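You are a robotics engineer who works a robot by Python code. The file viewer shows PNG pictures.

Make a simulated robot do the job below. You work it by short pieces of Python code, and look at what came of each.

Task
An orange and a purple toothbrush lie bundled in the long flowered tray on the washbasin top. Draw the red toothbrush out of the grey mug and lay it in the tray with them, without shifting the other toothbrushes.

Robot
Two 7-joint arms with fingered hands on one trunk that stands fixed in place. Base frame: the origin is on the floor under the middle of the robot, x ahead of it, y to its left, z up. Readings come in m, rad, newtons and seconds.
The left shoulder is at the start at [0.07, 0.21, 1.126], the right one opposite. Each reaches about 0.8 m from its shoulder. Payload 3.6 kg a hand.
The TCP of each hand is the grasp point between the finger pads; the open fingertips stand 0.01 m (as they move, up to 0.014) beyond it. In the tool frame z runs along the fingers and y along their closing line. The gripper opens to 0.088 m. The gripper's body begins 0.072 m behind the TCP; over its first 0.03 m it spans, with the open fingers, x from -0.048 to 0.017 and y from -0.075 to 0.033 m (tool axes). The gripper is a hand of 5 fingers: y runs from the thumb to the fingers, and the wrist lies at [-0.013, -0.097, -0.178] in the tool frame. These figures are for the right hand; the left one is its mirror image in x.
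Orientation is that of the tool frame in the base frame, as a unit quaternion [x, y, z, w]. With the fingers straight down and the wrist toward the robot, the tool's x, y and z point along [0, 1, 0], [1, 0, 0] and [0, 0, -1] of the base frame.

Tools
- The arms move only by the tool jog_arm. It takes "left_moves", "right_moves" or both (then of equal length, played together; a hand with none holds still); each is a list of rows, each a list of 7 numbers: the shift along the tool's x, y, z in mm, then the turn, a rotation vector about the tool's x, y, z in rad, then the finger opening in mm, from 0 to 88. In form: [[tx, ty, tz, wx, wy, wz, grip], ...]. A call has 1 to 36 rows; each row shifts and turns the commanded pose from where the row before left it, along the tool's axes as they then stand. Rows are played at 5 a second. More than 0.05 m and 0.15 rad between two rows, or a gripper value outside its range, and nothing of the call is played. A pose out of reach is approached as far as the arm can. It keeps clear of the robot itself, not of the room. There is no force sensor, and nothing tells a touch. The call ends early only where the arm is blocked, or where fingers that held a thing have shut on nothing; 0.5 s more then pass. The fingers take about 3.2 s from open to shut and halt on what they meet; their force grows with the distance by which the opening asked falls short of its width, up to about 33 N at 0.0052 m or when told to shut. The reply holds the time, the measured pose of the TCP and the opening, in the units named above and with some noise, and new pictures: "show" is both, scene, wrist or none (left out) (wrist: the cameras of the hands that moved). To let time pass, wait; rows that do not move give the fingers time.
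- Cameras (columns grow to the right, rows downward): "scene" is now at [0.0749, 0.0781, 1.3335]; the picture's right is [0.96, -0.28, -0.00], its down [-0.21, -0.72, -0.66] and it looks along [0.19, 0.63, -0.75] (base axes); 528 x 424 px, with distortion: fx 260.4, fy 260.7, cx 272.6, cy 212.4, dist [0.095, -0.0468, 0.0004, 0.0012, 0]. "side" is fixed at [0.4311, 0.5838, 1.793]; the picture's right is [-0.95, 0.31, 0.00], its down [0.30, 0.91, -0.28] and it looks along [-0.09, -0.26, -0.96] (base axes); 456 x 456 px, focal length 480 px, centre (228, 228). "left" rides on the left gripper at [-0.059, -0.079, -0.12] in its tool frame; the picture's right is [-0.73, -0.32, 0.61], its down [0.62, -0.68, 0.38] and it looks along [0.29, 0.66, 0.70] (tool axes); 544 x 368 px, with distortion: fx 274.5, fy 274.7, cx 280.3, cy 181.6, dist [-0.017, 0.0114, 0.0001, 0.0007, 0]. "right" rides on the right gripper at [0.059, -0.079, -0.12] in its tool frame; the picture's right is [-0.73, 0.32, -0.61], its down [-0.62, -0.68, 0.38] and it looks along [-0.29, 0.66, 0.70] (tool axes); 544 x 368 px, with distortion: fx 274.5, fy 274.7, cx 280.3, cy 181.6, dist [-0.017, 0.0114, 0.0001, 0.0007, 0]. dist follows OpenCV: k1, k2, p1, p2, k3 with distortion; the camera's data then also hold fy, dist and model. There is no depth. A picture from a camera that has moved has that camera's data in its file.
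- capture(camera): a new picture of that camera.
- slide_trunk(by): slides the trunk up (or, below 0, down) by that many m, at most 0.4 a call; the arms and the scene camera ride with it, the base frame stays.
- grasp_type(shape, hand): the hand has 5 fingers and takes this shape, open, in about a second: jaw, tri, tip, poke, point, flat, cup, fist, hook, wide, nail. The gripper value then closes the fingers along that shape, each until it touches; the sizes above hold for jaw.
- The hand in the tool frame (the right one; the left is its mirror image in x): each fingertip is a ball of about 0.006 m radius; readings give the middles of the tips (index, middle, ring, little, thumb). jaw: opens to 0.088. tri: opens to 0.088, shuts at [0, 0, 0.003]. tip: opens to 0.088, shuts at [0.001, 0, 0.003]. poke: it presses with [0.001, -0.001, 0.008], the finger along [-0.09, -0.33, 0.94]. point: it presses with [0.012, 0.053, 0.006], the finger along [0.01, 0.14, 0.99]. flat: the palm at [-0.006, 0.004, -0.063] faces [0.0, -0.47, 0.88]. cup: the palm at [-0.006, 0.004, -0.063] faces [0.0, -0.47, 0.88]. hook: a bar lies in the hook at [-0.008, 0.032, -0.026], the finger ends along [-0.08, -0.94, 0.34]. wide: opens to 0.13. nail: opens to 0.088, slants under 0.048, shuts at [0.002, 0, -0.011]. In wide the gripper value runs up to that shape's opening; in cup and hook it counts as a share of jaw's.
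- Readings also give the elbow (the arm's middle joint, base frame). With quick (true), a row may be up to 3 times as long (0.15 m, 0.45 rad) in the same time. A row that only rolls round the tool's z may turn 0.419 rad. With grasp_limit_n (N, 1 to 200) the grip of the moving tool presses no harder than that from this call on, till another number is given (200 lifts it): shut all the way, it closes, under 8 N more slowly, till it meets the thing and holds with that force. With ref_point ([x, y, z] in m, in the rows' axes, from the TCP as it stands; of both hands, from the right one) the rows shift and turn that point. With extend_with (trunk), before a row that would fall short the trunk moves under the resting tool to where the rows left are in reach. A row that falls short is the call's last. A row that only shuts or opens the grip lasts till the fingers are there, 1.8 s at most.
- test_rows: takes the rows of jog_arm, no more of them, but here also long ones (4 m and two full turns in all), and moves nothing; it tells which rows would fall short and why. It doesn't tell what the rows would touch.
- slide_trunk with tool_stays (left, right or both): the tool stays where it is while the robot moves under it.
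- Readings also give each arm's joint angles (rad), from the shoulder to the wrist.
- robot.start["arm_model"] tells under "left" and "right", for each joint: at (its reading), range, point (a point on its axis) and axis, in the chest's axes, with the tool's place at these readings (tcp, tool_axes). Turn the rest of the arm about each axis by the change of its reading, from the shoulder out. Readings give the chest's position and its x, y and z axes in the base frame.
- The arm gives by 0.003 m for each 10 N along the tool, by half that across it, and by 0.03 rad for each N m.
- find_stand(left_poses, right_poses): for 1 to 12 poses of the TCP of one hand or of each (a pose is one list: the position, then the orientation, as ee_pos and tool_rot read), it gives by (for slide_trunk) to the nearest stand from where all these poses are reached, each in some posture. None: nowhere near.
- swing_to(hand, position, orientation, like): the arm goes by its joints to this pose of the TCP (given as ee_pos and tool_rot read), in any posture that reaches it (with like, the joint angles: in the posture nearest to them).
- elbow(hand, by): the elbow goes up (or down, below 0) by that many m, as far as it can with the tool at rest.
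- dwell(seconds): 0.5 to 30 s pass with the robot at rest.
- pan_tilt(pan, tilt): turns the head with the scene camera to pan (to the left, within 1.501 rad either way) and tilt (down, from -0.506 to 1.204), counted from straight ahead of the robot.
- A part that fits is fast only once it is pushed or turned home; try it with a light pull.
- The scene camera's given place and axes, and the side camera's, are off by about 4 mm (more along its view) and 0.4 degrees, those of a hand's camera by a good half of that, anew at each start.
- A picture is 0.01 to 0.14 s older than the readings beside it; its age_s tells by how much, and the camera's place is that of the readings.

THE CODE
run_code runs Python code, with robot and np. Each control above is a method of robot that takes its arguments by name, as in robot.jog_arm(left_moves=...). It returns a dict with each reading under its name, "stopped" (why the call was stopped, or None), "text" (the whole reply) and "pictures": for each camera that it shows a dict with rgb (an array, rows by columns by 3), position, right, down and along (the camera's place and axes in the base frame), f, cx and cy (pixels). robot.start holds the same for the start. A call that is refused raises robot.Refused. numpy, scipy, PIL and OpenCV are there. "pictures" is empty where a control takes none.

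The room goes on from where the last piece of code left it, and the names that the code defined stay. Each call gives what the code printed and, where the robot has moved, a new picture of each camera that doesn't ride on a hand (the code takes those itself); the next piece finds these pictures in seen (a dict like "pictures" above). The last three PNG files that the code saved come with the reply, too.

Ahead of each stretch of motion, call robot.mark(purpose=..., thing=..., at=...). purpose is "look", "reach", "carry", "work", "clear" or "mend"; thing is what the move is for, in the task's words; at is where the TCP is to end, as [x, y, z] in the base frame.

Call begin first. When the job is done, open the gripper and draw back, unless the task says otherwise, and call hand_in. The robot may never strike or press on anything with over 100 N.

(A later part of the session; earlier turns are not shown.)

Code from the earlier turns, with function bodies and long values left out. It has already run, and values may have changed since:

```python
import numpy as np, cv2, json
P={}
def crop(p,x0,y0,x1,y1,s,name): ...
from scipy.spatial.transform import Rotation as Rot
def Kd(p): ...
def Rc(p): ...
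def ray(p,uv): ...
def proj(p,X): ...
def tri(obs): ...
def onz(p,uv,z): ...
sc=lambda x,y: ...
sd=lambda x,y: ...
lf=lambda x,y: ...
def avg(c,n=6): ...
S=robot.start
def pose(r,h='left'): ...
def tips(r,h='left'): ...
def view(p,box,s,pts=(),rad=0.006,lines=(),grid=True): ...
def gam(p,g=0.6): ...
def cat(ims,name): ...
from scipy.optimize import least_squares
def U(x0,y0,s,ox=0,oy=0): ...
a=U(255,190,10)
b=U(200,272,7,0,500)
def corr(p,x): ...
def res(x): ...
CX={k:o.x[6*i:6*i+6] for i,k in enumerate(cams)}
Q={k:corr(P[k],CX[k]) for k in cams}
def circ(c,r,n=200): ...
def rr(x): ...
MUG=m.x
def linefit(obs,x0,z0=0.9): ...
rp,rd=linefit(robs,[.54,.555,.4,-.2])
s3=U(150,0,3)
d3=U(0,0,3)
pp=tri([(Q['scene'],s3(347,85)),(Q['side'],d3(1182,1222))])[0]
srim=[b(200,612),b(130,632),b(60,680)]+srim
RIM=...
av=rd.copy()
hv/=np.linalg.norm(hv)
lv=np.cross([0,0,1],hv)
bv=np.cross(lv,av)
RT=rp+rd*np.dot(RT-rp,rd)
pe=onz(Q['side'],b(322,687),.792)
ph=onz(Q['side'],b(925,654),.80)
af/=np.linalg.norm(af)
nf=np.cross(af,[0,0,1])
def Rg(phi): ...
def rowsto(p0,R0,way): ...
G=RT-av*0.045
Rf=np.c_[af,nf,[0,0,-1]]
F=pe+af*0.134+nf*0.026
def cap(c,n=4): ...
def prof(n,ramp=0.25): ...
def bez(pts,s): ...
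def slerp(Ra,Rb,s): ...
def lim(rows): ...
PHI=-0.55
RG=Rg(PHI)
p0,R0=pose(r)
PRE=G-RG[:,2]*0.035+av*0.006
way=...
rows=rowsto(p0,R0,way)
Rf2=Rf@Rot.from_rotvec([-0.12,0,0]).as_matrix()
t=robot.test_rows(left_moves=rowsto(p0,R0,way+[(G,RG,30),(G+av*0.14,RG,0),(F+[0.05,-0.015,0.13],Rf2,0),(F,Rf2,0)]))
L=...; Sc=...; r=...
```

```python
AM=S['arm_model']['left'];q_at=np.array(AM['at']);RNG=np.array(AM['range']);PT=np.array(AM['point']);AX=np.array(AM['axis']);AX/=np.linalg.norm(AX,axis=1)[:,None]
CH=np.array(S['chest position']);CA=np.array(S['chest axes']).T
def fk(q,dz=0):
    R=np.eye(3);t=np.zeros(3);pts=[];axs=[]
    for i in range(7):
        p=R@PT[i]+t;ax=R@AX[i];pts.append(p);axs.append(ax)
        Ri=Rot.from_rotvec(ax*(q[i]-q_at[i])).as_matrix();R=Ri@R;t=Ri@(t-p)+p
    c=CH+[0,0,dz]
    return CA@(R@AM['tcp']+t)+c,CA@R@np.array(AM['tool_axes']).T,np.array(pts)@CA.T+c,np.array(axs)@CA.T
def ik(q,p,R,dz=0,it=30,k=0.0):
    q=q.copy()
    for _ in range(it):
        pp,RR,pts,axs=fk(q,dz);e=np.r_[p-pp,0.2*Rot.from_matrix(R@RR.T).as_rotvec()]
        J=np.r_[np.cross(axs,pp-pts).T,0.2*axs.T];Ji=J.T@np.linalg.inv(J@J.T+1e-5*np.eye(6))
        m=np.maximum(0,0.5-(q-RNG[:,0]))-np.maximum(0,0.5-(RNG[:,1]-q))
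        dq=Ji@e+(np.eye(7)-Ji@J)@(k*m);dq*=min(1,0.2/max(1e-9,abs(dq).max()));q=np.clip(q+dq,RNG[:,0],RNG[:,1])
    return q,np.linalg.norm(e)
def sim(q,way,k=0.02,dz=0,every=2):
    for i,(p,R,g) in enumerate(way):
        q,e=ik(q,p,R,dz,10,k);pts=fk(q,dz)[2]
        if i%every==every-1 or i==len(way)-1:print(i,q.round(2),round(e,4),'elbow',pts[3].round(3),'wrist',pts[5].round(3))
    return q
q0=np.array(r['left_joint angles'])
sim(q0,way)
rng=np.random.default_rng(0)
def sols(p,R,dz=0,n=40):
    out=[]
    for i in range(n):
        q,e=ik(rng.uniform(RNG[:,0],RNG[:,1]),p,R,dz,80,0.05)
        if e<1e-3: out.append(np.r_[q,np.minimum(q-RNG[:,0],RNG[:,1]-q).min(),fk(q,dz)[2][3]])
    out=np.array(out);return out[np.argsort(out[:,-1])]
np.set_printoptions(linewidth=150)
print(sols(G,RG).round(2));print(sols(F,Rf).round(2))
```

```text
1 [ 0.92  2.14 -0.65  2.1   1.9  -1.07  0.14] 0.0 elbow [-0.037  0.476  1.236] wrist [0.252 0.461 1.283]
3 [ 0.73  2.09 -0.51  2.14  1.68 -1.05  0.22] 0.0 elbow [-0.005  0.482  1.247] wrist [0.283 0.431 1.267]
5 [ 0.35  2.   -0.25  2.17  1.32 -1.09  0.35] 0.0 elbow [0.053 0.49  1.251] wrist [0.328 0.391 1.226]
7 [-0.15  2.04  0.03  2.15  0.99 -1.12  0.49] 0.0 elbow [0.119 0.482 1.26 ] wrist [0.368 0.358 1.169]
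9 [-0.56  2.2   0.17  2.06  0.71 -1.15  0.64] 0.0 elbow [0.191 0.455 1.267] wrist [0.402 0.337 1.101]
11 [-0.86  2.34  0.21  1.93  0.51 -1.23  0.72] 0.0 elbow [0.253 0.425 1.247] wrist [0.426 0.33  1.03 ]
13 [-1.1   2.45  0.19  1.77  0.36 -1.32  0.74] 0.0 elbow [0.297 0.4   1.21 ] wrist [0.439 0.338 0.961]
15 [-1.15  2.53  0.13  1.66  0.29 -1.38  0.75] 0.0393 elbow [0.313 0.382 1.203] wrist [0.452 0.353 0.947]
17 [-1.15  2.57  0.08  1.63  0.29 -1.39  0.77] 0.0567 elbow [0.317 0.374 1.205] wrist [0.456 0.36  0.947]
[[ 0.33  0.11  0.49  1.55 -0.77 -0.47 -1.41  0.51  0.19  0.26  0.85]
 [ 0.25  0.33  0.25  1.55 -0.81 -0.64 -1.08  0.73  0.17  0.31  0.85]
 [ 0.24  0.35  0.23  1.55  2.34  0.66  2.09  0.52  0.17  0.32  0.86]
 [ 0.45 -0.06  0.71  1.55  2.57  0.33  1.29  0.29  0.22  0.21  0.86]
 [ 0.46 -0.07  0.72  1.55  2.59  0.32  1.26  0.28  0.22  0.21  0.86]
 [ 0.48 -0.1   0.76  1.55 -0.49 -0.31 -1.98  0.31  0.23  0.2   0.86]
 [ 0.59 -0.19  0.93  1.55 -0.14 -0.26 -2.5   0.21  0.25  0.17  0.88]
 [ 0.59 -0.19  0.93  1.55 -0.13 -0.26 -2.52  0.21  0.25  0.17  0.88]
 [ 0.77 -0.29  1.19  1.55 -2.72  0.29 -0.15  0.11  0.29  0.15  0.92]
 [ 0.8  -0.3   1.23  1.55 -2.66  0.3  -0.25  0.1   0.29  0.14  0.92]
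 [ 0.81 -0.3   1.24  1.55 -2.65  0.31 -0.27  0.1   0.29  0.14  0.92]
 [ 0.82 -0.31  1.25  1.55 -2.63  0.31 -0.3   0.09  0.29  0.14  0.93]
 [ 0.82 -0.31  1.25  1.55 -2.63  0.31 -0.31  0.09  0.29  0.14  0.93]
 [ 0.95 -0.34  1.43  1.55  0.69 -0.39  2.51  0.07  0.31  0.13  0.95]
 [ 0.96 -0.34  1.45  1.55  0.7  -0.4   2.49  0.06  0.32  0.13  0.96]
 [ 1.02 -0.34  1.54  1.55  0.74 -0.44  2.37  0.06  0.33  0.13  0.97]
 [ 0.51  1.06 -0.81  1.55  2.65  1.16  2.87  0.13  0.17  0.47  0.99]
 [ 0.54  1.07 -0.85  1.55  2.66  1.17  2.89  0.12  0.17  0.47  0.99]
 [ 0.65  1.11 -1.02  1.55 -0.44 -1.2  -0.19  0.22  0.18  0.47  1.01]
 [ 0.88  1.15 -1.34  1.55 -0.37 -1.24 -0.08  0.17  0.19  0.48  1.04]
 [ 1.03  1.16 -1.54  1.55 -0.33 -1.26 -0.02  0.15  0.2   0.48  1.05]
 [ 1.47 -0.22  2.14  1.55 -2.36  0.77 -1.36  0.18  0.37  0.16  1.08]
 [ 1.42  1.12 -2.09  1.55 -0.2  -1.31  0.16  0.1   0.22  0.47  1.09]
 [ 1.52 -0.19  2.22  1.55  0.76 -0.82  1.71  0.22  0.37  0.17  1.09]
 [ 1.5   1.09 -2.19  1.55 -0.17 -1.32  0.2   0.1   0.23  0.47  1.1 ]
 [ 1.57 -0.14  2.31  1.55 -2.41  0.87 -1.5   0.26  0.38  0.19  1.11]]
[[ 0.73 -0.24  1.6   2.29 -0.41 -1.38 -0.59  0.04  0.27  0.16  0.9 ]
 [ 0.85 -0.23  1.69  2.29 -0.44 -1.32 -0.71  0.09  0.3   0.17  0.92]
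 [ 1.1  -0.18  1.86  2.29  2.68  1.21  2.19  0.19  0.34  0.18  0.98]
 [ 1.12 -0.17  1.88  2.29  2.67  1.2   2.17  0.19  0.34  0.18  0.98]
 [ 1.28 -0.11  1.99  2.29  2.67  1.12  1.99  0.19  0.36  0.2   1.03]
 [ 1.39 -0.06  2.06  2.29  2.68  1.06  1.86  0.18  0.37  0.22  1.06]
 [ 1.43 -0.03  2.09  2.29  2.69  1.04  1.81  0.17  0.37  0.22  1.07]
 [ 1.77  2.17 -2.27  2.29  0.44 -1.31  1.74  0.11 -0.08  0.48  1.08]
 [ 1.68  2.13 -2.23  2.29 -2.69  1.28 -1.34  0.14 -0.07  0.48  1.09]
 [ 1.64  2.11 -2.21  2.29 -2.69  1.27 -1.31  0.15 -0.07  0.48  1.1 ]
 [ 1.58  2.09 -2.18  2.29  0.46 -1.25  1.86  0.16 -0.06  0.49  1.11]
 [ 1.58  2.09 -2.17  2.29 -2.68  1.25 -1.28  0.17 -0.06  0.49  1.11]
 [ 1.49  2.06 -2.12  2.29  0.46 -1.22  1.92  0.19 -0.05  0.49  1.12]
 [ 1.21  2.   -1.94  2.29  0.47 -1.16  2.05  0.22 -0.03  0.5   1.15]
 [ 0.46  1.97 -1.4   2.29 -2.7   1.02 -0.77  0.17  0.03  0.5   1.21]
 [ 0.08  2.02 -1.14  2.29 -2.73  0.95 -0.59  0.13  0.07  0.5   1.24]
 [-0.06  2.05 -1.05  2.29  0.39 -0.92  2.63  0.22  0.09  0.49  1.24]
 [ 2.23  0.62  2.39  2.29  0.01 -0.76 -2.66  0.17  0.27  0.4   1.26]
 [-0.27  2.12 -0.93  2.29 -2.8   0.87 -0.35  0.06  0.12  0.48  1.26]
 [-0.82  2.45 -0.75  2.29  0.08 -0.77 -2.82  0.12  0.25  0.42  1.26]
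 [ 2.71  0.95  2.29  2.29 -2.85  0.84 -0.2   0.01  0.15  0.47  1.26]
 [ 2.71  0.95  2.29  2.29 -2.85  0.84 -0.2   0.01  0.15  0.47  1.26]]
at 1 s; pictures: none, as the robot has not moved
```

```python
for PHI in [-0.55,-0.45]:
    RG=Rg(PHI);PRE=G-RG[:,2]*0.085+[0,0,0.055]
    qp,e=ik(np.array([0.6,1.1,-1.0,1.6,-0.4,-1.2,-0.2]),PRE,RG,0,60,0.0);print(PHI,PRE,qp,e,fk(qp)[2][3])
    for s in np.linspace(0,1,9):
        p,R,pts,_=fk(q0+(qp-q0)*s);print(round(s,2),p.round(3),'cam',(p+R@[-.059,-.079,-.12]).round(3),'elb',pts[3].round(3),'wr',pts[5].round(3))
    UP=G+av*0.14
    w=[(PRE+(G-PRE)*s,RG,30) for s in prof(4)]+[(G+(UP-G)*s,RG,0) for s in prof(4)]+[(bez([UP,UP+[-0.03,-0.07,0.0],F+[0.02,-0.01,0.15],F+[0,0,.03]],s),slerp(RG,Rf2,s),0) for s in prof(24)]+[(F,Rf2,0)]
    sim(qp,w,k=0.0)
```

```text
-0.55 [0.5429 0.4807 0.9398] [ 0.5455  1.0285 -0.8387  1.8131 -0.4641 -1.4137 -0.4169] 0.0032784304094827755 [0.1777 0.4605 0.985 ]
0.0 [0.335 0.455 1.11 ] cam [0.256 0.396 1.23 ] elb [-0.049  0.474  1.231] wr [0.238 0.468 1.288]
0.12 [0.364 0.493 1.074] cam [0.286 0.413 1.181] elb [-0.011  0.493  1.213] wr [0.277 0.469 1.256]
0.25 [0.394 0.525 1.042] cam [0.314 0.428 1.132] elb [0.025 0.507 1.191] wr [0.314 0.465 1.218]
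0.38 [0.426 0.548 1.015] cam [0.341 0.439 1.084] elb [0.061 0.515 1.163] wr [0.347 0.455 1.176]
0.5 [0.458 0.561 0.992] cam [0.365 0.445 1.038] elb [0.093 0.516 1.132] wr [0.375 0.439 1.131]
0.62 [0.488 0.56  0.973] cam [0.388 0.444 0.996] elb [0.122 0.511 1.097] wr [0.398 0.416 1.085]
0.75 [0.514 0.546 0.958] cam [0.406 0.434 0.956] elb [0.146 0.5   1.06 ] wr [0.415 0.388 1.037]
0.88 [0.533 0.519 0.947] cam [0.42  0.416 0.921] elb [0.164 0.483 1.023] wr [0.425 0.353 0.99 ]
1.0 [0.545 0.479 0.94 ] cam [0.429 0.389 0.89 ] elb [0.178 0.46  0.985] wr [0.428 0.314 0.946]
1 [ 0.53  1.06 -0.83  1.69 -0.47 -1.3  -0.34] 0.0 elbow [0.172 0.466 0.99 ] wrist [0.435 0.354 0.929]
3 [ 0.53  1.07 -0.83  1.55 -0.49 -1.16 -0.26] 0.0 elbow [0.171 0.467 0.991] wrist [0.443 0.394 0.912]
5 [ 0.66  1.04 -0.8   1.6  -0.39 -1.21 -0.46] 0.0 elbow [0.192 0.463 1.001] wrist [0.469 0.373 0.974]
7 [ 0.81  0.98 -0.79  1.6  -0.31 -1.26 -0.64] 0.0 elbow [0.221 0.451 1.011] wrist [0.495 0.352 1.035]
9 [ 0.81  0.96 -0.78  1.6  -0.32 -1.29 -0.61] 0.0 elbow [0.224 0.448 1.008] wrist [0.497 0.346 1.036]
11 [ 0.8   0.92 -0.75  1.62 -0.35 -1.38 -0.53] 0.0 elbow [0.229 0.441 1.001] wrist [0.498 0.331 1.04 ]
13 [ 0.68  0.81 -0.54  1.7  -0.46 -1.41 -0.48] 0.0257 elbow [0.228 0.42  0.968] wrist [0.489 0.311 1.045]
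15 [ 0.47  0.45 -0.08  1.82 -0.76 -1.41 -0.62] 0.0132 elbow [0.221 0.34  0.892] wrist [0.464 0.3   1.051]
17 [ 0.39  0.21  0.15  1.98 -0.9  -1.41 -0.62] 0.0019 elbow [0.209 0.277 0.86 ] wrist [0.427 0.3   1.054]
19 [ 0.32  0.06  0.33  2.15 -0.93 -1.41 -0.56] 0.0007 elbow [0.192 0.235 0.845] wrist [0.382 0.31  1.055]
21 [ 0.27 -0.07  0.51  2.3  -0.87 -1.41 -0.5 ] 0.0006 elbow [0.177 0.203 0.837] wrist [0.331 0.328 1.052]
23 [ 0.26 -0.16  0.73  2.41 -0.73 -1.41 -0.44] 0.001 elbow [0.169 0.178 0.836] wrist [0.281 0.351 1.044]
25 [ 0.3  -0.23  0.98  2.46 -0.55 -1.41 -0.39] 0.0026 elbow [0.174 0.163 0.84 ] wrist [0.236 0.378 1.029]
27 [ 0.37 -0.25  1.21  2.44 -0.41 -1.41 -0.36] 0.0044 elbow [0.188 0.158 0.846] wrist [0.205 0.4   1.011]
29 [ 0.43 -0.26  1.33  2.41 -0.34 -1.41 -0.35] 0.004 elbow [0.202 0.158 0.853] wrist [0.192 0.412 0.998]
31 [ 0.47 -0.26  1.38  2.39 -0.32 -1.41 -0.36] 0.0024 elbow [0.211 0.158 0.857] wrist [0.188 0.416 0.993]
32 [ 0.43 -0.3   1.42  2.33 -0.28 -1.31 -0.33] 0.0 elbow [0.199 0.145 0.854] wrist [0.188 0.416 0.963]
-0.45 [0.5352 0.4816 0.9434] [ 0.6281  1.1674 -0.98    1.9072 -0.3506 -1.3773 -0.3354] 3.917865659106182e-16 [0.1663 0.4815 1.0203]
0.0 [0.335 0.455 1.11 ] cam [0.256 0.396 1.23 ] elb [-0.049  0.474  1.231] wr [0.238 0.468 1.288]
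0.12 [0.358 0.492 1.072] cam [0.282 0.412 1.181] elb [-0.016  0.491  1.215] wr [0.273 0.469 1.254]
0.25 [0.383 0.523 1.038] cam [0.305 0.426 1.132] elb [0.016 0.504 1.195] wr [0.306 0.466 1.217]
0.38 [0.41  0.546 1.01 ] cam [0.328 0.437 1.084] elb [0.048 0.513 1.172] wr [0.335 0.456 1.176]
0.5 [0.438 0.559 0.988] cam [0.348 0.444 1.04 ] elb [0.077 0.516 1.146] wr [0.36  0.441 1.133]
0.62 [0.466 0.56  0.97 ] cam [0.367 0.444 0.999] elb [0.105 0.515 1.117] wr [0.38  0.42  1.089]
0.75 [0.494 0.548 0.957] cam [0.385 0.437 0.962] elb [0.129 0.508 1.085] wr [0.395 0.393 1.044]
0.88 [0.518 0.521 0.948] cam [0.4   0.422 0.929] elb [0.149 0.497 1.053] wr [0.404 0.362 1.001]
1.0 [0.535 0.482 0.943] cam [0.411 0.399 0.901] elb [0.166 0.482 1.02 ] wr [0.406 0.326 0.959]
1 [ 0.61  1.18 -0.98  1.77 -0.37 -1.24 -0.26] 0.0 elbow [0.163 0.484 1.022] wrist [0.418 0.366 0.94 ]
3 [ 0.61  1.17 -0.99  1.6  -0.4  -1.09 -0.19] 0.0 elbow [0.164 0.482 1.019] wrist [0.429 0.406 0.922]
5 [ 0.74  1.15 -0.95  1.66 -0.28 -1.14 -0.4 ] 0.0 elbow [0.182 0.479 1.029] wrist [0.455 0.385 0.983]
7 [ 0.89  1.08 -0.91  1.66 -0.17 -1.19 -0.59] 0.0 elbow [0.208 0.469 1.036] wrist [0.481 0.364 1.045]
9 [ 0.89  1.07 -0.91  1.66 -0.18 -1.23 -0.56] 0.0 elbow [0.211 0.466 1.034] wrist [0.483 0.357 1.045]
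11 [ 0.87  1.03 -0.88  1.69 -0.21 -1.33 -0.47] 0.0 elbow [0.217 0.46  1.027] wrist [0.483 0.341 1.048]
13 [ 0.8   0.99 -0.78  1.76 -0.25 -1.41 -0.33] 0.0239 elbow [0.217 0.454 1.011] wrist [0.474 0.319 1.051]
15 [ 0.5   0.77 -0.33  1.89 -0.46 -1.41 -0.38] 0.057 elbow [0.203 0.415 0.941] wrist [0.448 0.303 1.055]
17 [ 0.35  0.27  0.14  2.03 -0.79 -1.41 -0.62] 0.0064 elbow [0.198 0.295 0.859] wrist [0.414 0.305 1.056]
19 [ 0.29  0.08  0.33  2.19 -0.84 -1.41 -0.57] 0.0011 elbow [0.183 0.244 0.842] wrist [0.37  0.313 1.056]
21 [ 0.25 -0.05  0.51  2.33 -0.8  -1.41 -0.51] 0.0008 elbow [0.168 0.208 0.834] wrist [0.322 0.33  1.052]
23 [ 0.24 -0.15  0.73  2.43 -0.68 -1.41 -0.44] 0.0012 elbow [0.162 0.181 0.833] wrist [0.275 0.352 1.043]
25 [ 0.28 -0.22  0.99  2.46 -0.52 -1.41 -0.39] 0.003 elbow [0.168 0.165 0.838] wrist [0.232 0.378 1.028]
27 [ 0.36 -0.25  1.21  2.44 -0.39 -1.41 -0.36] 0.0048 elbow [0.185 0.159 0.845] wrist [0.204 0.399 1.011]
29 [ 0.43 -0.26  1.33  2.41 -0.33 -1.41 -0.34] 0.0043 elbow [0.201 0.158 0.852] wrist [0.191 0.412 0.998]
31 [ 0.46 -0.26  1.38  2.39 -0.32 -1.41 -0.35] 0.0026 elbow [0.21  0.158 0.857] wrist [0.188 0.416 0.993]
32 [ 0.43 -0.3   1.42  2.33 -0.28 -1.31 -0.33] 0.0 elbow [0.199 0.145 0.854] wrist [0.188 0.416 0.963]
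at 1 s; pictures: none, as the robot has not moved
```

```python
def rod(ax,t):
    K=np.array([[0,-ax[2],ax[1]],[ax[2],0,-ax[0]],[-ax[1],ax[0],0]]);return np.eye(3)+np.sin(t)*K+(1-np.cos(t))*K@K
TA=np.array(AM['tool_axes']).T;TC=np.array(AM['tcp'])
def fk(q,dz=0):
    R=np.eye(3);t=np.zeros(3);pts=np.zeros((7,3));axs=np.zeros((7,3))
    for i in range(7):
        p=R@PT[i]+t;ax=R@AX[i];pts[i]=p;axs[i]=ax
        Ri=rod(ax,q[i]-q_at[i]);R=Ri@R;t=Ri@(t-p)+p
    c=CH+[0,0,dz]
    return CA@(R@TC+t)+c,CA@R@TA,pts@CA.T+c,axs@CA.T
def rbez(Rs,s):
    while len(Rs)>1:Rs=[slerp(Rs[i],Rs[i+1],s) for i in range(len(Rs)-1)]
    return Rs[0]
def run(q,way,k=0.0):
    qs=[];E=0
    for p,R,g in way:
        q,e=ik(q,p,R,0,4,k);qs.append(q);E=max(E,e)
    qs=np.array(qs);return qs,np.minimum(qs-RNG[:,0],RNG[:,1]-qs).min(0),E
Rz=lambda d:Rot.from_rotvec([0,0,np.radians(d)]).as_matrix()
for PHI in [-0.2,-0.35,-0.5]:
    RG=Rg(PHI);PRE=G-RG[:,2]*0.035+av*0.006;UP=G+av*0.135
    for nm,c1,c2,ex in [('plain',p0+[0.09,-0.01,-0.04],PRE-RG[:,2]*0.06+[0,0,0.04],1),('turn early',p0+[0.12,0.02,0.0],PRE-RG[:,2]*0.03+[0,0,0.07],2),('turn late',p0+[0.09,0,-0.1],PRE-RG[:,2]*0.05+[0,0,0.01],0.6)]:
        w1=[(bez([p0,c1,c2,PRE],s),slerp(R0,RG,1-(1-s)**ex if ex>=1 else s**(1/ex)),30) for s in prof(18)]+[(G,RG,30)]
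        qs,m,E=run(q0,w1);print(PHI,nm,'q',qs[-1].round(2),'margin',m.round(2),round(E,3),'elbow',fk(qs[-1])[2][3].round(2))
        w2=[(G+(UP-G)*s,RG,0) for s in prof(4)]
        q2,m,E=run(qs[-1],w2);print('    lift',m.round(2),round(E,3))
        w3=[(bez([UP,UP+[-0.06,-0.04,-0.02],F+[0.03,0,0.09],F+[0,0,.02]],s),rbez([RG,Rz(15)@R0,Rf],s),0) for s in prof(24)]
        q3,m,E=run(q2[-1],w3);print('    carry',m.round(2),round(E,3),q3[-1].round(2),fk(q3[-1])[2][3].round(2))
```

```text
-0.2 plain q [ 0.22  1.21 -0.49  1.68 -0.29 -0.76 -0.39] margin [1.32 0.42 1.88 0.32 0.92 0.15 2.61] 0.0 elbow [0.12 0.49 1.01]
    lift [1.43 1.35 2.01 0.77 2.64 0.46 2.18] 0.0
    carry [0.07 1.11 1.65 0.17 2.26 0.   1.55] 0.031 [-1.08  0.79  0.84  2.33  0.44 -1.41  1.46] [-0.1   0.44  1.02]
-0.2 turn early q [-1.13  2.01  0.32  1.68 -0.28 -0.95  0.45] margin [0.02 0.42 1.89 0.28 0.93 0.28 2.55] 0.001 elbow [0.21 0.48 1.16]
    lift [0.09 0.43 2.25 0.77 2.64 0.47 2.61] 0.0
    carry [0.07 0.43 1.64 0.17 2.2  0.   1.55] 0.022 [-1.08  0.79  0.84  2.33  0.44 -1.41  1.46] [-0.1   0.44  1.02]
-0.2 turn late q [ 0.41  1.29 -0.77  1.68 -0.3  -0.79 -0.24] margin [1.53 0.42 1.79 0.42 0.91 0.28 2.75] 0.0 elbow [0.13 0.5  1.04]
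    lift [1.61 1.27 1.8  0.77 2.63 0.47 2.28] 0.0
    carry [1.42 0.46 1.09 0.17 2.1  0.03 0.75] 0.0 [ 0.62  2.02 -1.48  2.33  0.51 -1.05  2.25] [0.01 0.5  1.21]
-0.35 plain q [-1.15  2.24  0.18  1.64 -0.09 -1.16  0.61] margin [0.   0.3  1.88 0.33 0.92 0.15 2.39] 0.007 elbow [0.26 0.45 1.18]
    lift [0.05 0.21 2.37 0.81 2.67 0.27 2.43] 0.0
    carry [0.06 0.22 1.64 0.17 2.15 0.   1.54] 0.035 [-1.09  0.8   0.84  2.33  0.44 -1.41  1.46] [-0.1   0.44  1.02]
-0.35 turn early q [-1.15  2.22  0.22  1.65 -0.1  -1.16  0.58] margin [0.   0.33 1.89 0.29 0.93 0.14 2.42] 0.012 elbow [0.25 0.45 1.18]
    lift [0.04 0.24 2.34 0.81 2.68 0.27 2.46] 0.0
    carry [0.06 0.25 1.64 0.17 2.16 0.   1.54] 0.033 [-1.09  0.8   0.84  2.33  0.44 -1.41  1.46] [-0.1   0.44  1.02]
-0.35 turn late q [ 0.47  1.2  -0.82  1.65 -0.38 -0.97 -0.25] margin [1.61 0.42 1.74 0.42 0.91 0.13 2.71] 0.0 elbow [0.15 0.49 1.02]
    lift [1.67 1.36 1.76 0.81 2.54 0.32 2.34] 0.0
    carry [1.41 0.46 1.1  0.17 2.09 0.   0.74] 0.028 [ 0.61  2.02 -1.46  2.33  0.51 -1.04  2.26] [0.01 0.5  1.22]
-0.5 plain q [-1.15  2.45  0.08  1.58  0.15 -1.28  0.74] margin [0.   0.08 1.88 0.34 0.92 0.04 2.26] 0.045 elbow [0.3 0.4 1.2]
    lift [0.   0.01 2.47 0.88 2.5  0.15 2.29] 0.011
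    carry [0.22 0.01 1.13 0.17 2.07 0.13 0.72] 0.0 [ 0.57  2.02 -1.44  2.33  0.51 -1.03  2.28] [0.01 0.5  1.22]
-0.5 turn early q [-1.15  2.44  0.1   1.58  0.14 -1.28  0.73] margin [0.   0.1  1.89 0.31 0.93 0.02 2.27] 0.046 elbow [0.3 0.4 1.2]
    lift [0.   0.02 2.46 0.88 2.51 0.15 2.31] 0.012
    carry [0.22 0.03 1.13 0.17 2.07 0.1  0.72] 0.0 [ 0.57  2.02 -1.44  2.33  0.51 -1.03  2.28] [0.01 0.5  1.22]
-0.5 turn late q [ 0.57  1.12 -0.91  1.58 -0.44 -1.13 -0.23] margin [1.63 0.42 1.65 0.42 0.91 0.   2.68] 0.0 elbow [0.17 0.48 1.01]
    lift [1.76 1.44 1.67 0.88 2.46 0.19 2.4 ] 0.0
    carry [1.55 0.47 1.08 0.17 2.07 0.   0.75] 0.06 [ 0.64  2.02 -1.48  2.33  0.51 -1.05  2.25] [0.01 0.5  1.21]
at 1 s; pictures: none, as the robot has not moved
```

```python
from scipy.optimize import minimize
import time
PHI=-0.4;RG=Rg(PHI);PRE=G-RG[:,2]*0.035+av*0.006;UP=G+av*0.135
rv=lambda v:Rot.from_rotvec(v).as_matrix()
def mk1(x,n=18):
    c1=p0+[0.08,0,-0.1]+x[:3]*0.1;c2=PRE-RG[:,2]*0.03+[-0.01,0,0.015];Rm=rv(x[3:6])@slerp(R0,RG,0.2)
    return [(bez([p0,c1,c2,PRE],s),rbez([R0,Rm,RG],s),max(30,86-4*(i+1))) for i,s in enumerate(prof(n))]
def c1f(x):
    qs,m,E=run(q0,mk1(x,12));return -min(m.min(),0.25)+10*E+0.15*x@x+0.02*np.sum((qs[-1,:3]-[.6,1.2,-1.])**2)
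t0=time.time();o1=minimize(c1f,np.zeros(6),method='Nelder-Mead',options=dict(maxfev=150,initial_simplex=np.r_[np.zeros((1,6)),0.2*np.eye(6)]));print(o1.x,o1.fun,time.time()-t0)
w1=mk1(o1.x,22);qs,m,E=run(q0,w1+[(G,RG,30)]);print(m,E,qs[-1],lim(rowsto(p0,R0,w1)))
w2=[(G+(UP-G)*s,RG,0) for s in prof(4)];q2,m,E=run(qs[-1],w2);print(m,E)
def mk3(x,n=24):
    c1=UP+[-0.06,-0.03,-0.02]+x[:3]*.1;c2=F+[0.03,0,0.08]+x[3:6]*.05
    return [(bez([UP,c1,c2,F+[0,0,.025]],s),rbez([RG,rv(x[6:9])@Rz(5)@R0,Rf],s),0) for s in prof(n)]
def clear(w):
    d=1
    for p,R,g in w:
        for s in [0,0.05,0.1,0.135]:
            X=p-R[:,0]*s
            d=min(d,np.hypot(max(0,np.hypot(*(X[:2]-MUG[:2]))-0.036),max(0,X[2]-0.887))+0.012,np.linalg.norm(X-[0.47,0.613,0.935])-0.02,X[2]-0.786)
    return d
def c3f(x):
    w=mk3(x,14);qs,m,E=run(q2[-1],w);return -min(np.delete(m,3).min(),0.2)-min(m[3],0.17)+10*E+0.15*x@x+20*max(0,0.03-clear(w))
o3=minimize(c3f,np.zeros(9),method='Nelder-Mead',options=dict(maxfev=250,initial_simplex=np.r_[np.zeros((1,9)),0.2*np.eye(9)]));print(o3.x,o3.fun,time.time()-t0)
w3=mk3(o3.x,28);q3,m,E=run(q2[-1],w3);print(m,E,q3[-1],clear(w3),lim(rowsto(UP,RG,w3)))
for p,R,g in w1[::3]:print(p,p+R@[-.059,-.079,-.12])
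print(robot.test_rows(left_moves=rowsto(p0,R0,w1[1::2]+[(G,RG,30),(UP,RG,0)]+w3[1::2]+[(F,Rf,0)]))['text'])
```

```text
[ 0.0908  0.0457 -0.0373 -0.0092 -0.1626 -0.1397] -0.24101077125413925 1.4369170665740967
[1.6827 0.414  1.6499 0.3862 0.9111 0.2511 2.7461] 8.97771995527787e-09 [ 0.5465  1.1898 -0.906   1.6256 -0.3925 -1.0322 -0.2182] (22, np.float64(24.30378205772996), np.float64(0.1582652939668345))
[1.7402 1.3792 1.6708 0.8276 2.5178 0.274  2.3835] 8.399406026150796e-09
[ 0.0663  0.1121  0.2027  0.0682  0.1162  0.0063 -0.0869 -0.3259 -0.2877] -0.3177743013195534 4.38588285446167
[1.6306 0.4207 0.8509 0.1588 2.1312 0.1956 0.9243] 7.127572519234824e-08 [ 0.9921  2.0361 -1.7136  2.3389  0.5407 -1.1313  2.0777] 0.029824679414529726 (28, np.float64(26.86615010313798), np.float64(0.15676560170884177))
[0.339  0.4582 1.1066] [0.26   0.3992 1.2266]
[0.3613 0.46   1.0813] [0.2772 0.3963 1.1953]
[0.4077 0.4673 1.0318] [0.3144 0.3912 1.1299]
[0.4549 0.4792 0.985 ] [0.3529 0.389  1.0597]
[0.4964 0.4939 0.9467] [0.386  0.3934 0.9897]
[0.5287 0.5099 0.9194] [0.4097 0.4101 0.9234]
[0.5458 0.523  0.9068] [0.4197 0.4371 0.8777]
[0.5493 0.5272 0.9048] [0.4209 0.4491 0.8655]
every row is in reach
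left fingertips at the last pose, as now bent (base frame): [[0.251, 0.571, 0.797], [0.238, 0.575, 0.796], [0.21, 0.525, 0.841], [0.2, 0.527, 0.846], [0.218, 0.477, 0.798]]
at 1 s; pictures: scene, side
```

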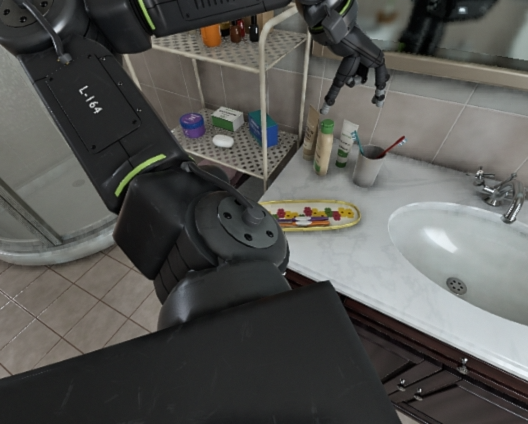

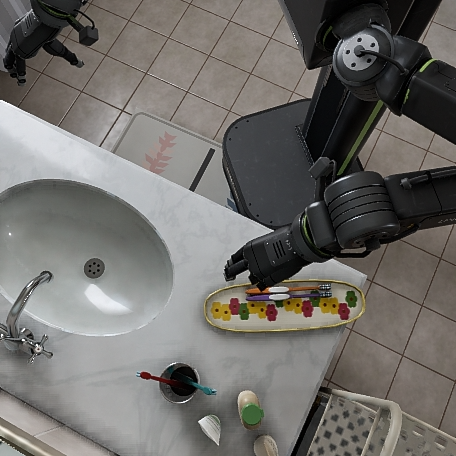

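```python
w1=mk1(o1.x,24);rows=rowsto(p0,R0,w1);print(lim(rows))
t=robot.test_rows(left_moves=rows);print(t['text'])
if t['text'].startswith('every'):
    robot.mark(purpose='reach',thing='red toothbrush',at=[float(v) for v in G])
    r=robot.jog_arm(left_moves=rows);print(r['text']);CP,CR=w1[-1][:2]
    print(PRE,Rot.from_matrix(RG).as_quat())
    L=cap('left');Sc=cap('scene');Sd=cap('side')
    RL=[RT-av*s for s in np.linspace(0,.178,10)]
    view(gam(L),(0,0,544,368),2,list(tips(r))+[G],lines=[RL,circ(MUG,MUG[3])]).save('a.png')
    cat([view(gam(Sc),(330,110,430,220),6,tips(r),lines=[RL]),view(gam(Sd),(115,310,225,420),6,tips(r),lines=[RL])],'b.png')
```

```text
(24, np.float64(22.17777768075349), np.float64(0.1421468284282758))
every row is in reach
left fingertips at the last pose, as now bent (base frame): [[0.59, 0.52, 0.88], [0.596, 0.517, 0.892], [0.538, 0.482, 0.92], [0.54, 0.475, 0.929], [0.505, 0.537, 0.929]]
t: 7.0
left_ee_pos: [0.5488, 0.5258, 0.9067]
left_tool_rot: [0.59, 0.243, 0.504, -0.582]
left_opening: 0.0296
left_shape: tri
left_fingertips: [[-0.0073, 0.0204, 0.0023], [0.007, 0.0214, 0.0035], [0.0209, -0.0064, -0.0454], [0.0311, -0.0071, -0.0519], [-0.0001, -0.0206, 0.0015]]
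left_joint angles: [0.531, 1.185, -0.918, 1.756, -0.391, -1.162, -0.25]
left_elbow: [0.153, 0.4828, 1.0141]
right_ee_pos: [0.5665, 0.04, 1.0933]
right_tool_rot: [0.707, 0.707, -0.001, -0.002]
right_opening: 0.0877
right_shape: jaw
right_fingertips: [[0.0049, 0.0492, 0.0019], [-0.0086, 0.0496, 0.0023], [-0.0231, 0.0502, 0.0002], [-0.0354, 0.0476, -0.0164], [0.0006, -0.0503, 0.0011]]
right_joint angles: [2.054, 0.19, -1.747, 1.463, -1.712, 1.349, -1.84]
right_elbow: [0.3457, -0.2427, 1.2641]
left joints allow a turn about the tool's z of: [0.524, -2.094]
trunk travel left (down, up): [-0.662, 0.278]
chest position: [0.0036, 0.0008, 1.1246]
chest axes: [[1.0, 0.0, -0.0027], [0.0, 1.0, -0.0015], [0.0027, 0.0015, 1.0]]
head pan, tilt: [1.283, 0.848]
[0.5493 0.5272 0.9048] [ 0.5895  0.2434  0.5041 -0.5823]
at 7 s; pictures: scene, side, a.png, b.png
```

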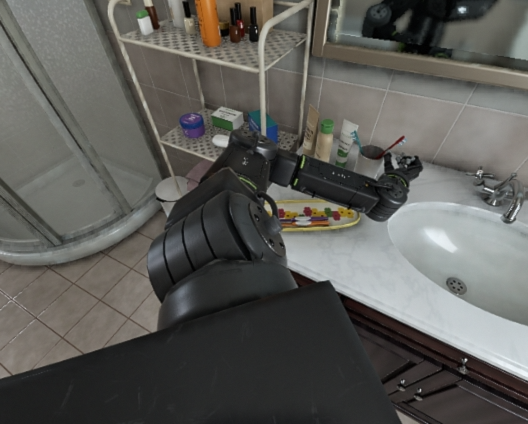

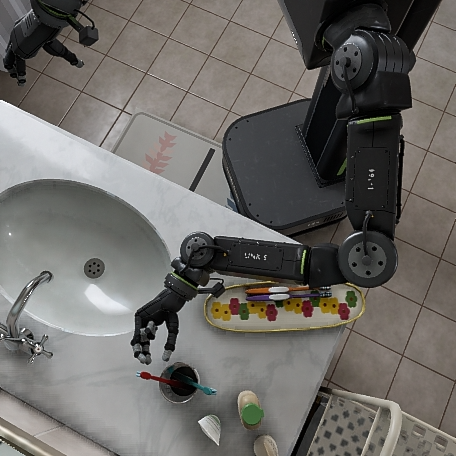

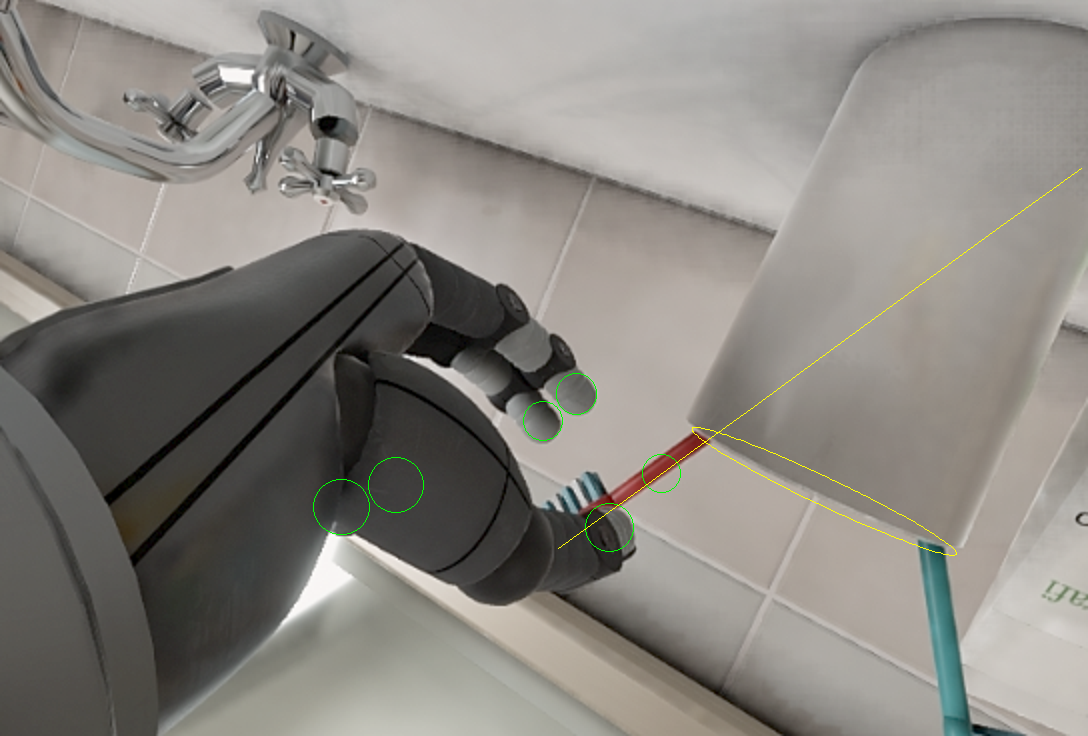

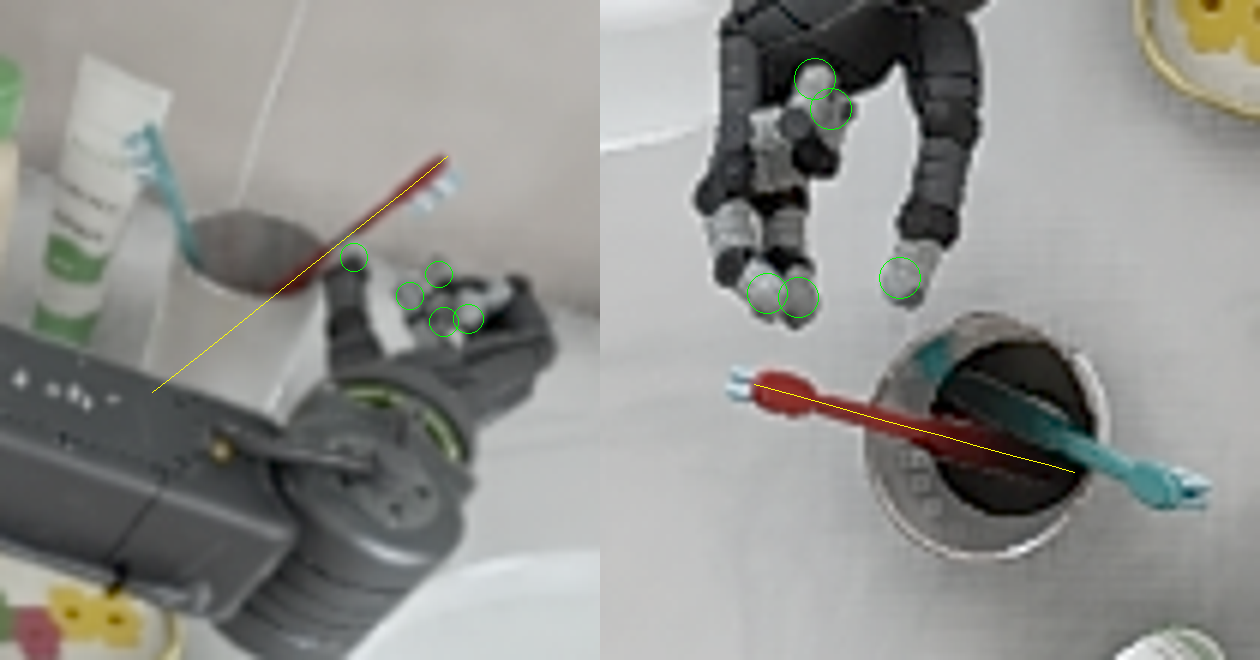

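```python
ps,Rs=pose(S)
CAMp=Rs.T@(P['left']['position']-ps);CAMR=Rs.T@Rc(P['left']);print(CAMp)
def now(n=6):
    p=avg('left',n);R=Rc(p)@CAMR.T;return p['position']-R@CAMp,R
pn,Rn=now();print(pn,pn-CP,Rot.from_matrix(CR.T@Rn).as_rotvec())
def redline(p,ss,line,hw=12):
    out=[];im=p['rgb'].astype(np.float32);red=(im[...,0]-(im[...,1]+im[...,2])/2)
    for s in ss:
        u=proj(p,line(s))[0];d=proj(p,line(s+0.002))[0]-u;d/=np.linalg.norm(d);n=np.array([-d[1],d[0]])
        t=np.linspace(-hw,hw,121);xy=(u+t[:,None]*n).astype(np.float32)
        g=cv2.remap(im[...,1],xy[:,0][None],xy[:,1][None],cv2.INTER_LINEAR)[0]
        bg=np.linspace(g[:10].mean(),g[-10:].mean(),121);w=np.clip((bg-g)/(bg.mean()-g.min()),0,1);w=(w>0.4)*1.
        c=(w*t).sum()/w.sum();dist=np.dot(line(s)-p['position'],p['along'])
        print(round(s,3),'off px',round(c,2),'width mm',round(w.sum()*(t[1]-t[0])*dist/p['f']*1000,1));out.append((p,tuple(u+c*n)))
    return out
ln=lambda s:RT-av*s
ob=redline(L,[.04,.045,.05,.055],ln,12)+redline(Sd,[.035,.042,.05],ln,5)+redline(Q['scene'],[.035,.042,.05],ln,4)
def f(x):
    p=G+x[0]*RG[:,1]+x[1]*RG[:,2];r=[]
    for cam,uv in ob[:7]:
        o_,v=ray(cam,uv);n=np.cross(av,v);r.append(np.dot(p-o_,n)/np.linalg.norm(n))
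    return r
m=least_squares(f,[0,0]);print(m.x,m.fun);G2=G+m.x[0]*RG[:,1]+m.x[1]*RG[:,2]
view(gam(L),(250,170,380,290),8,[G2+av*s for s in [-0.02,-0.01,0,0.01,0.02]],rad=0.0028).save('a.png')
view(gam(Sd,.8),(125,330,195,400),14,[pn+Rn@t for t in np.array(r['left_fingertips'])]+[G2]).save('b.png')
```

```text
[-0.0604 -0.0789 -0.1193]
[0.5489 0.5246 0.9071] [-0.0004 -0.0025  0.0023] [ 0.0001 -0.0019  0.0011]
0.04 off px -3.5 width mm 5.9
0.045 off px -3.4 width mm 5.7
0.05 off px -3.4 width mm 5.9
0.055 off px -3.3 width mm 5.7
0.035 off px 0.21 width mm 6.1
0.042 off px 0.12 width mm 6.7
0.05 off px 0.17 width mm 6.9
0.035 off px -0.03 width mm 6.5
0.042 off px 0.03 width mm 7.7
0.05 off px -0.0 width mm 7.6
[ 0.0022 -0.0003] [ 0.0001  0.     -0.     -0.0001 -0.0001  0.0001 -0.    ]
at 7 s; pictures: a.png, b.png
```

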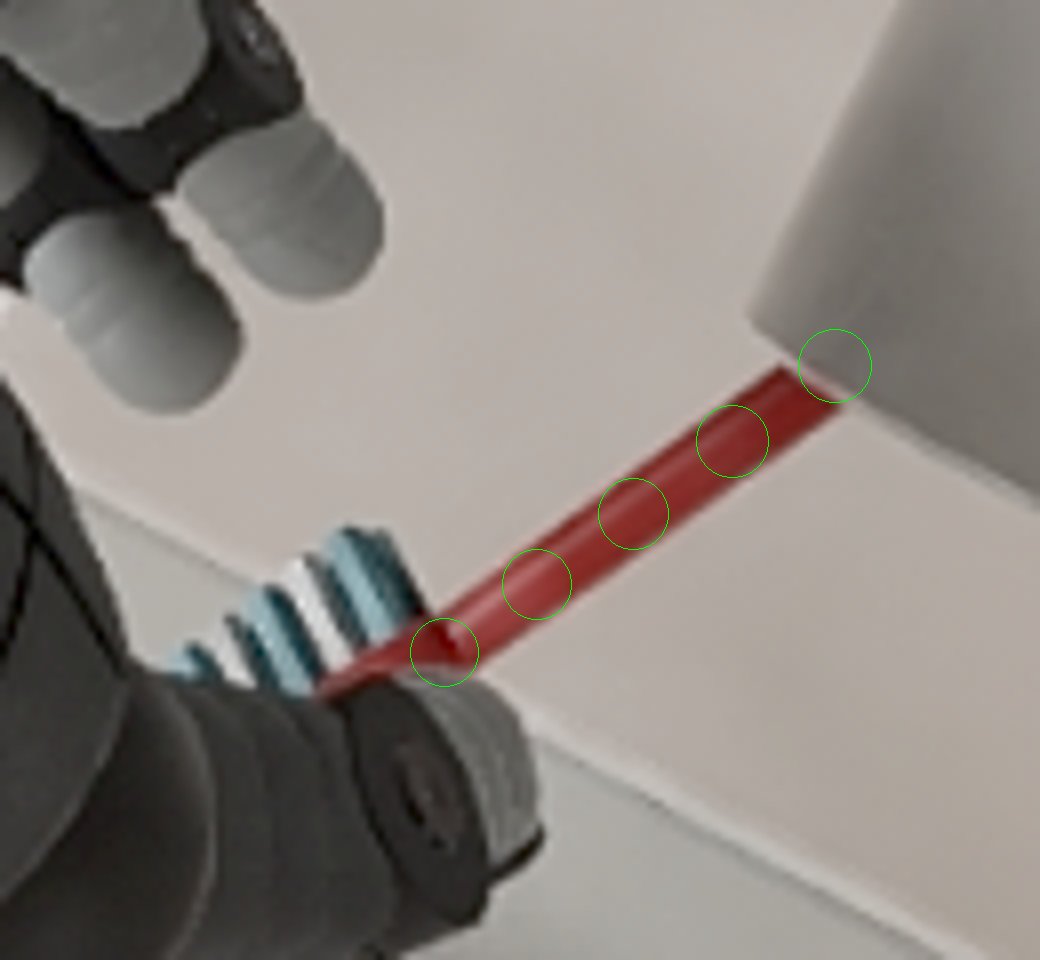

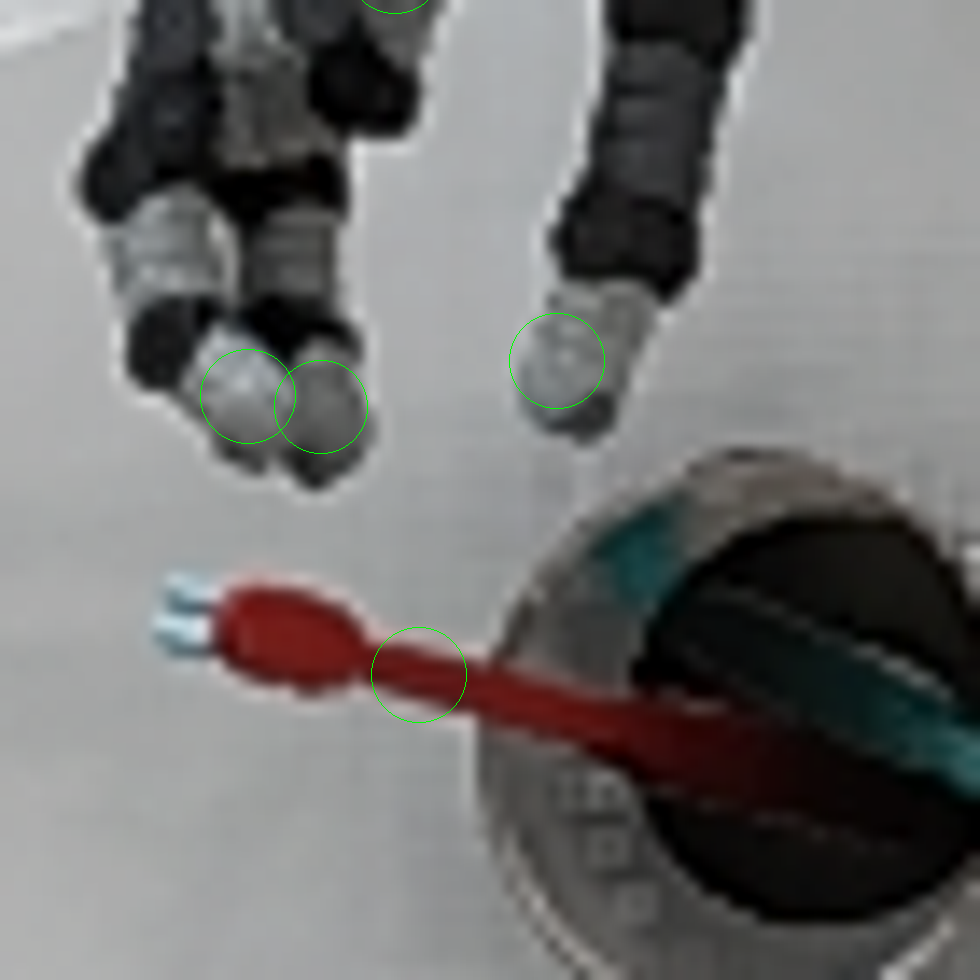

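```python
CAMp=np.array([-0.059,-0.079,-0.12])
GT=G2-RG[:,2]*0.0015-RG[:,1]*0.0003
w=[(bez([CP,GT-RG[:,2]*0.015+av*0.001,GT],s),RG,g) for s,g in zip(prof(6,0.35),[30,28,25,22,20,20])]
r=robot.jog_arm(left_moves=rowsto(CP,CR,w));CP,CR=w[-1][:2];print(r['text'][:520],r['stopped'])
def look(r,extra=()):
    global L,Sc,Sd
    L=cap('left');Sc=cap('scene');Sd=cap('side')
look(r)
p,R=pose(r);print('cmd',CP,'neck in tool',R.T@(G2-p));pn,Rn=now();print(Rn.T@(G2-pn))
view(gam(L),(230,160,370,290),7,list(tips(r)),lines=[[G2-av*.03,G2+av*.03]]).save('a.png')
view(gam(Sd,.8),(125,340,195,410),14,tips(r)).save('b.png')
```

```text
t: 8.6
left_ee_pos: [0.5591, 0.5586, 0.9065]
left_tool_rot: [0.59, 0.243, 0.504, -0.582]
left_opening: 0.0197
left_shape: tri
left_fingertips: [[-0.0086, 0.0154, 0.0027], [0.0067, 0.015, 0.0029], [0.0212, -0.0057, -0.0469], [0.0311, -0.0071, -0.0519], [0.0, -0.015, 0.0012]]
left_joint angles: [0.545, 1.194, -0.904, 1.649, -0.387, -1.052, -0.229]
left_elbow: [0.1529, 0.4895, 1.021]
right_ee_pos: [0.5665, 0.04, 1.0932]
right_tool_rot: [0.707, 0.707, -0.001, -0.002]
right_opening: 0.0877
right_shape: jaw
right_fingert None
cmd [0.559  0.5595 0.9049] neck in tool [-0.0017  0.0007  0.002 ]
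[-0.0023  0.0003  0.0037]
at 9 s; pictures: scene, side, a.png, b.png
```

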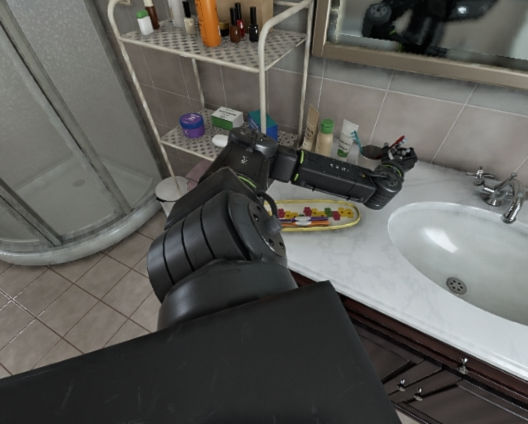

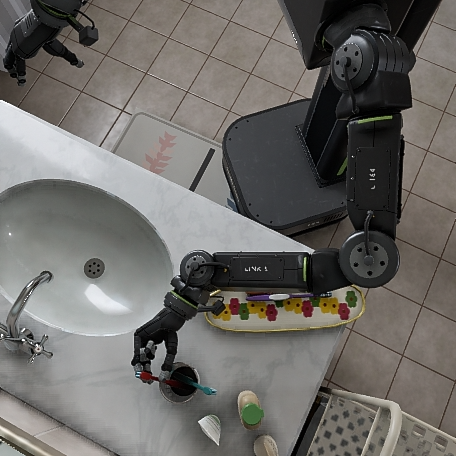

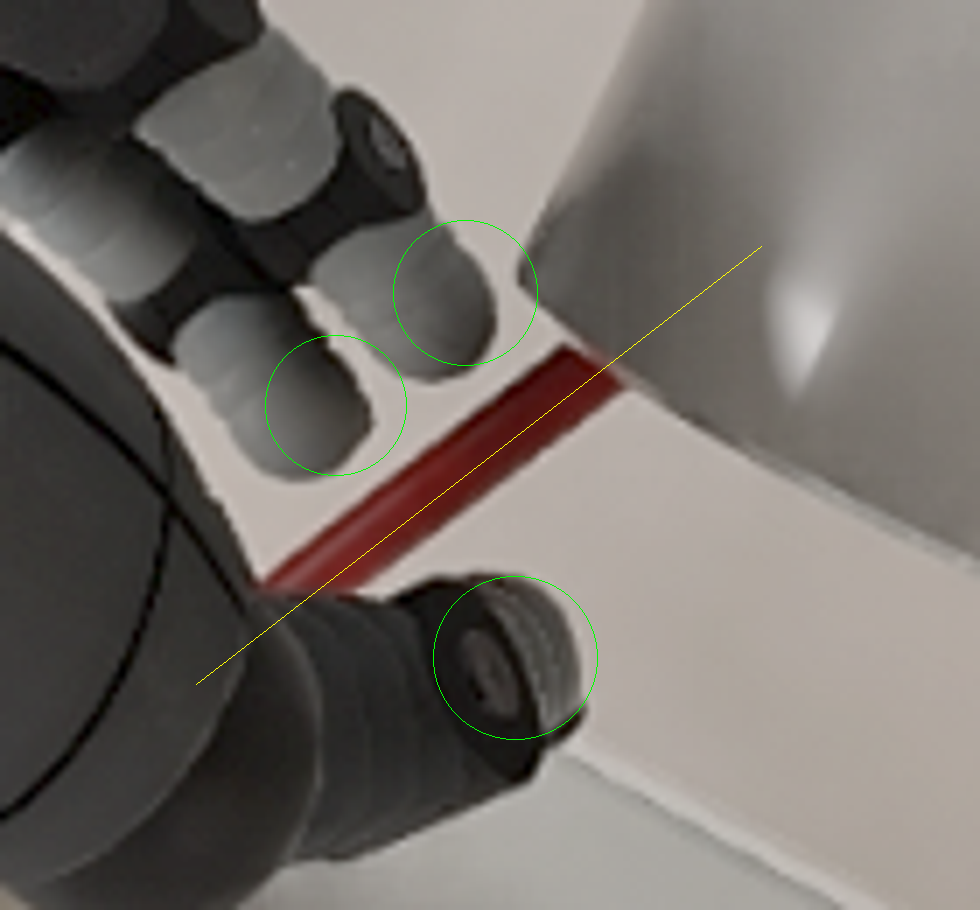

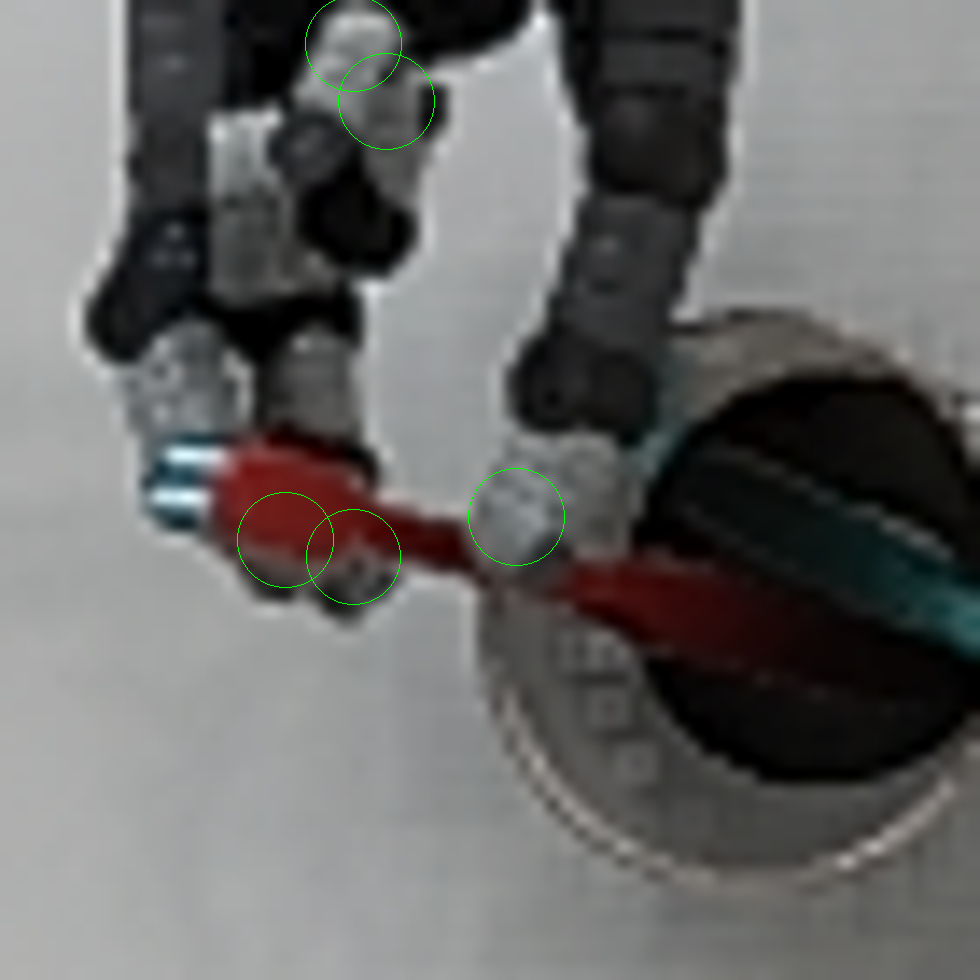

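```python
w=[(CP+CR@[0,0.0004,0.0017],RG,15),(CP+CR@[0,0.0004,0.0017],RG,0)]
r=robot.jog_arm(left_moves=rowsto(CP,CR,w),grasp_limit_n=14);CP,CR=w[-1][:2];print(r['text'][:400],r['stopped'])
look(r)
def tipsnow(r):
    pn,Rn=now();return pn+np.array(r['left_fingertips'])@Rn.T
pn,Rn=now();print(CP,pn,Rn.T@(G2-pn));T=tipsnow(r)
view(gam(L),(230,160,370,290),7,T,lines=[[G2-av*.03,G2+av*.03]]).save('a.png')
view(gam(Sd,.8),(125,340,225,410),11,T,lines=[RL]).save('b.png')
```

```text
t: 10.5
left_ee_pos: [0.5601, 0.5613, 0.9076]
left_tool_rot: [0.589, 0.243, 0.504, -0.583]
left_opening: 0.0002
left_shape: tri
left_fingertips: [[-0.0068, 0.0044, 0.0034], [0.0075, 0.0018, 0.0019], [0.0214, -0.0058, -0.0506], [0.0299, -0.0062, -0.056], [-0.0015, -0.0002, 0.0011]]
left_joint angles: [0.546, 1.194, -0.902, 1.644, -0.387, -1.045, -0.23]
left_elbow: [0.1529, 0.4895, 1.021]
right_ee_p None
[0.5599 0.561  0.9051] [0.5592 0.5598 0.9065] [-0.0013  0.0008  0.0008]
at 10 s; pictures: scene, side, a.png, b.png
```

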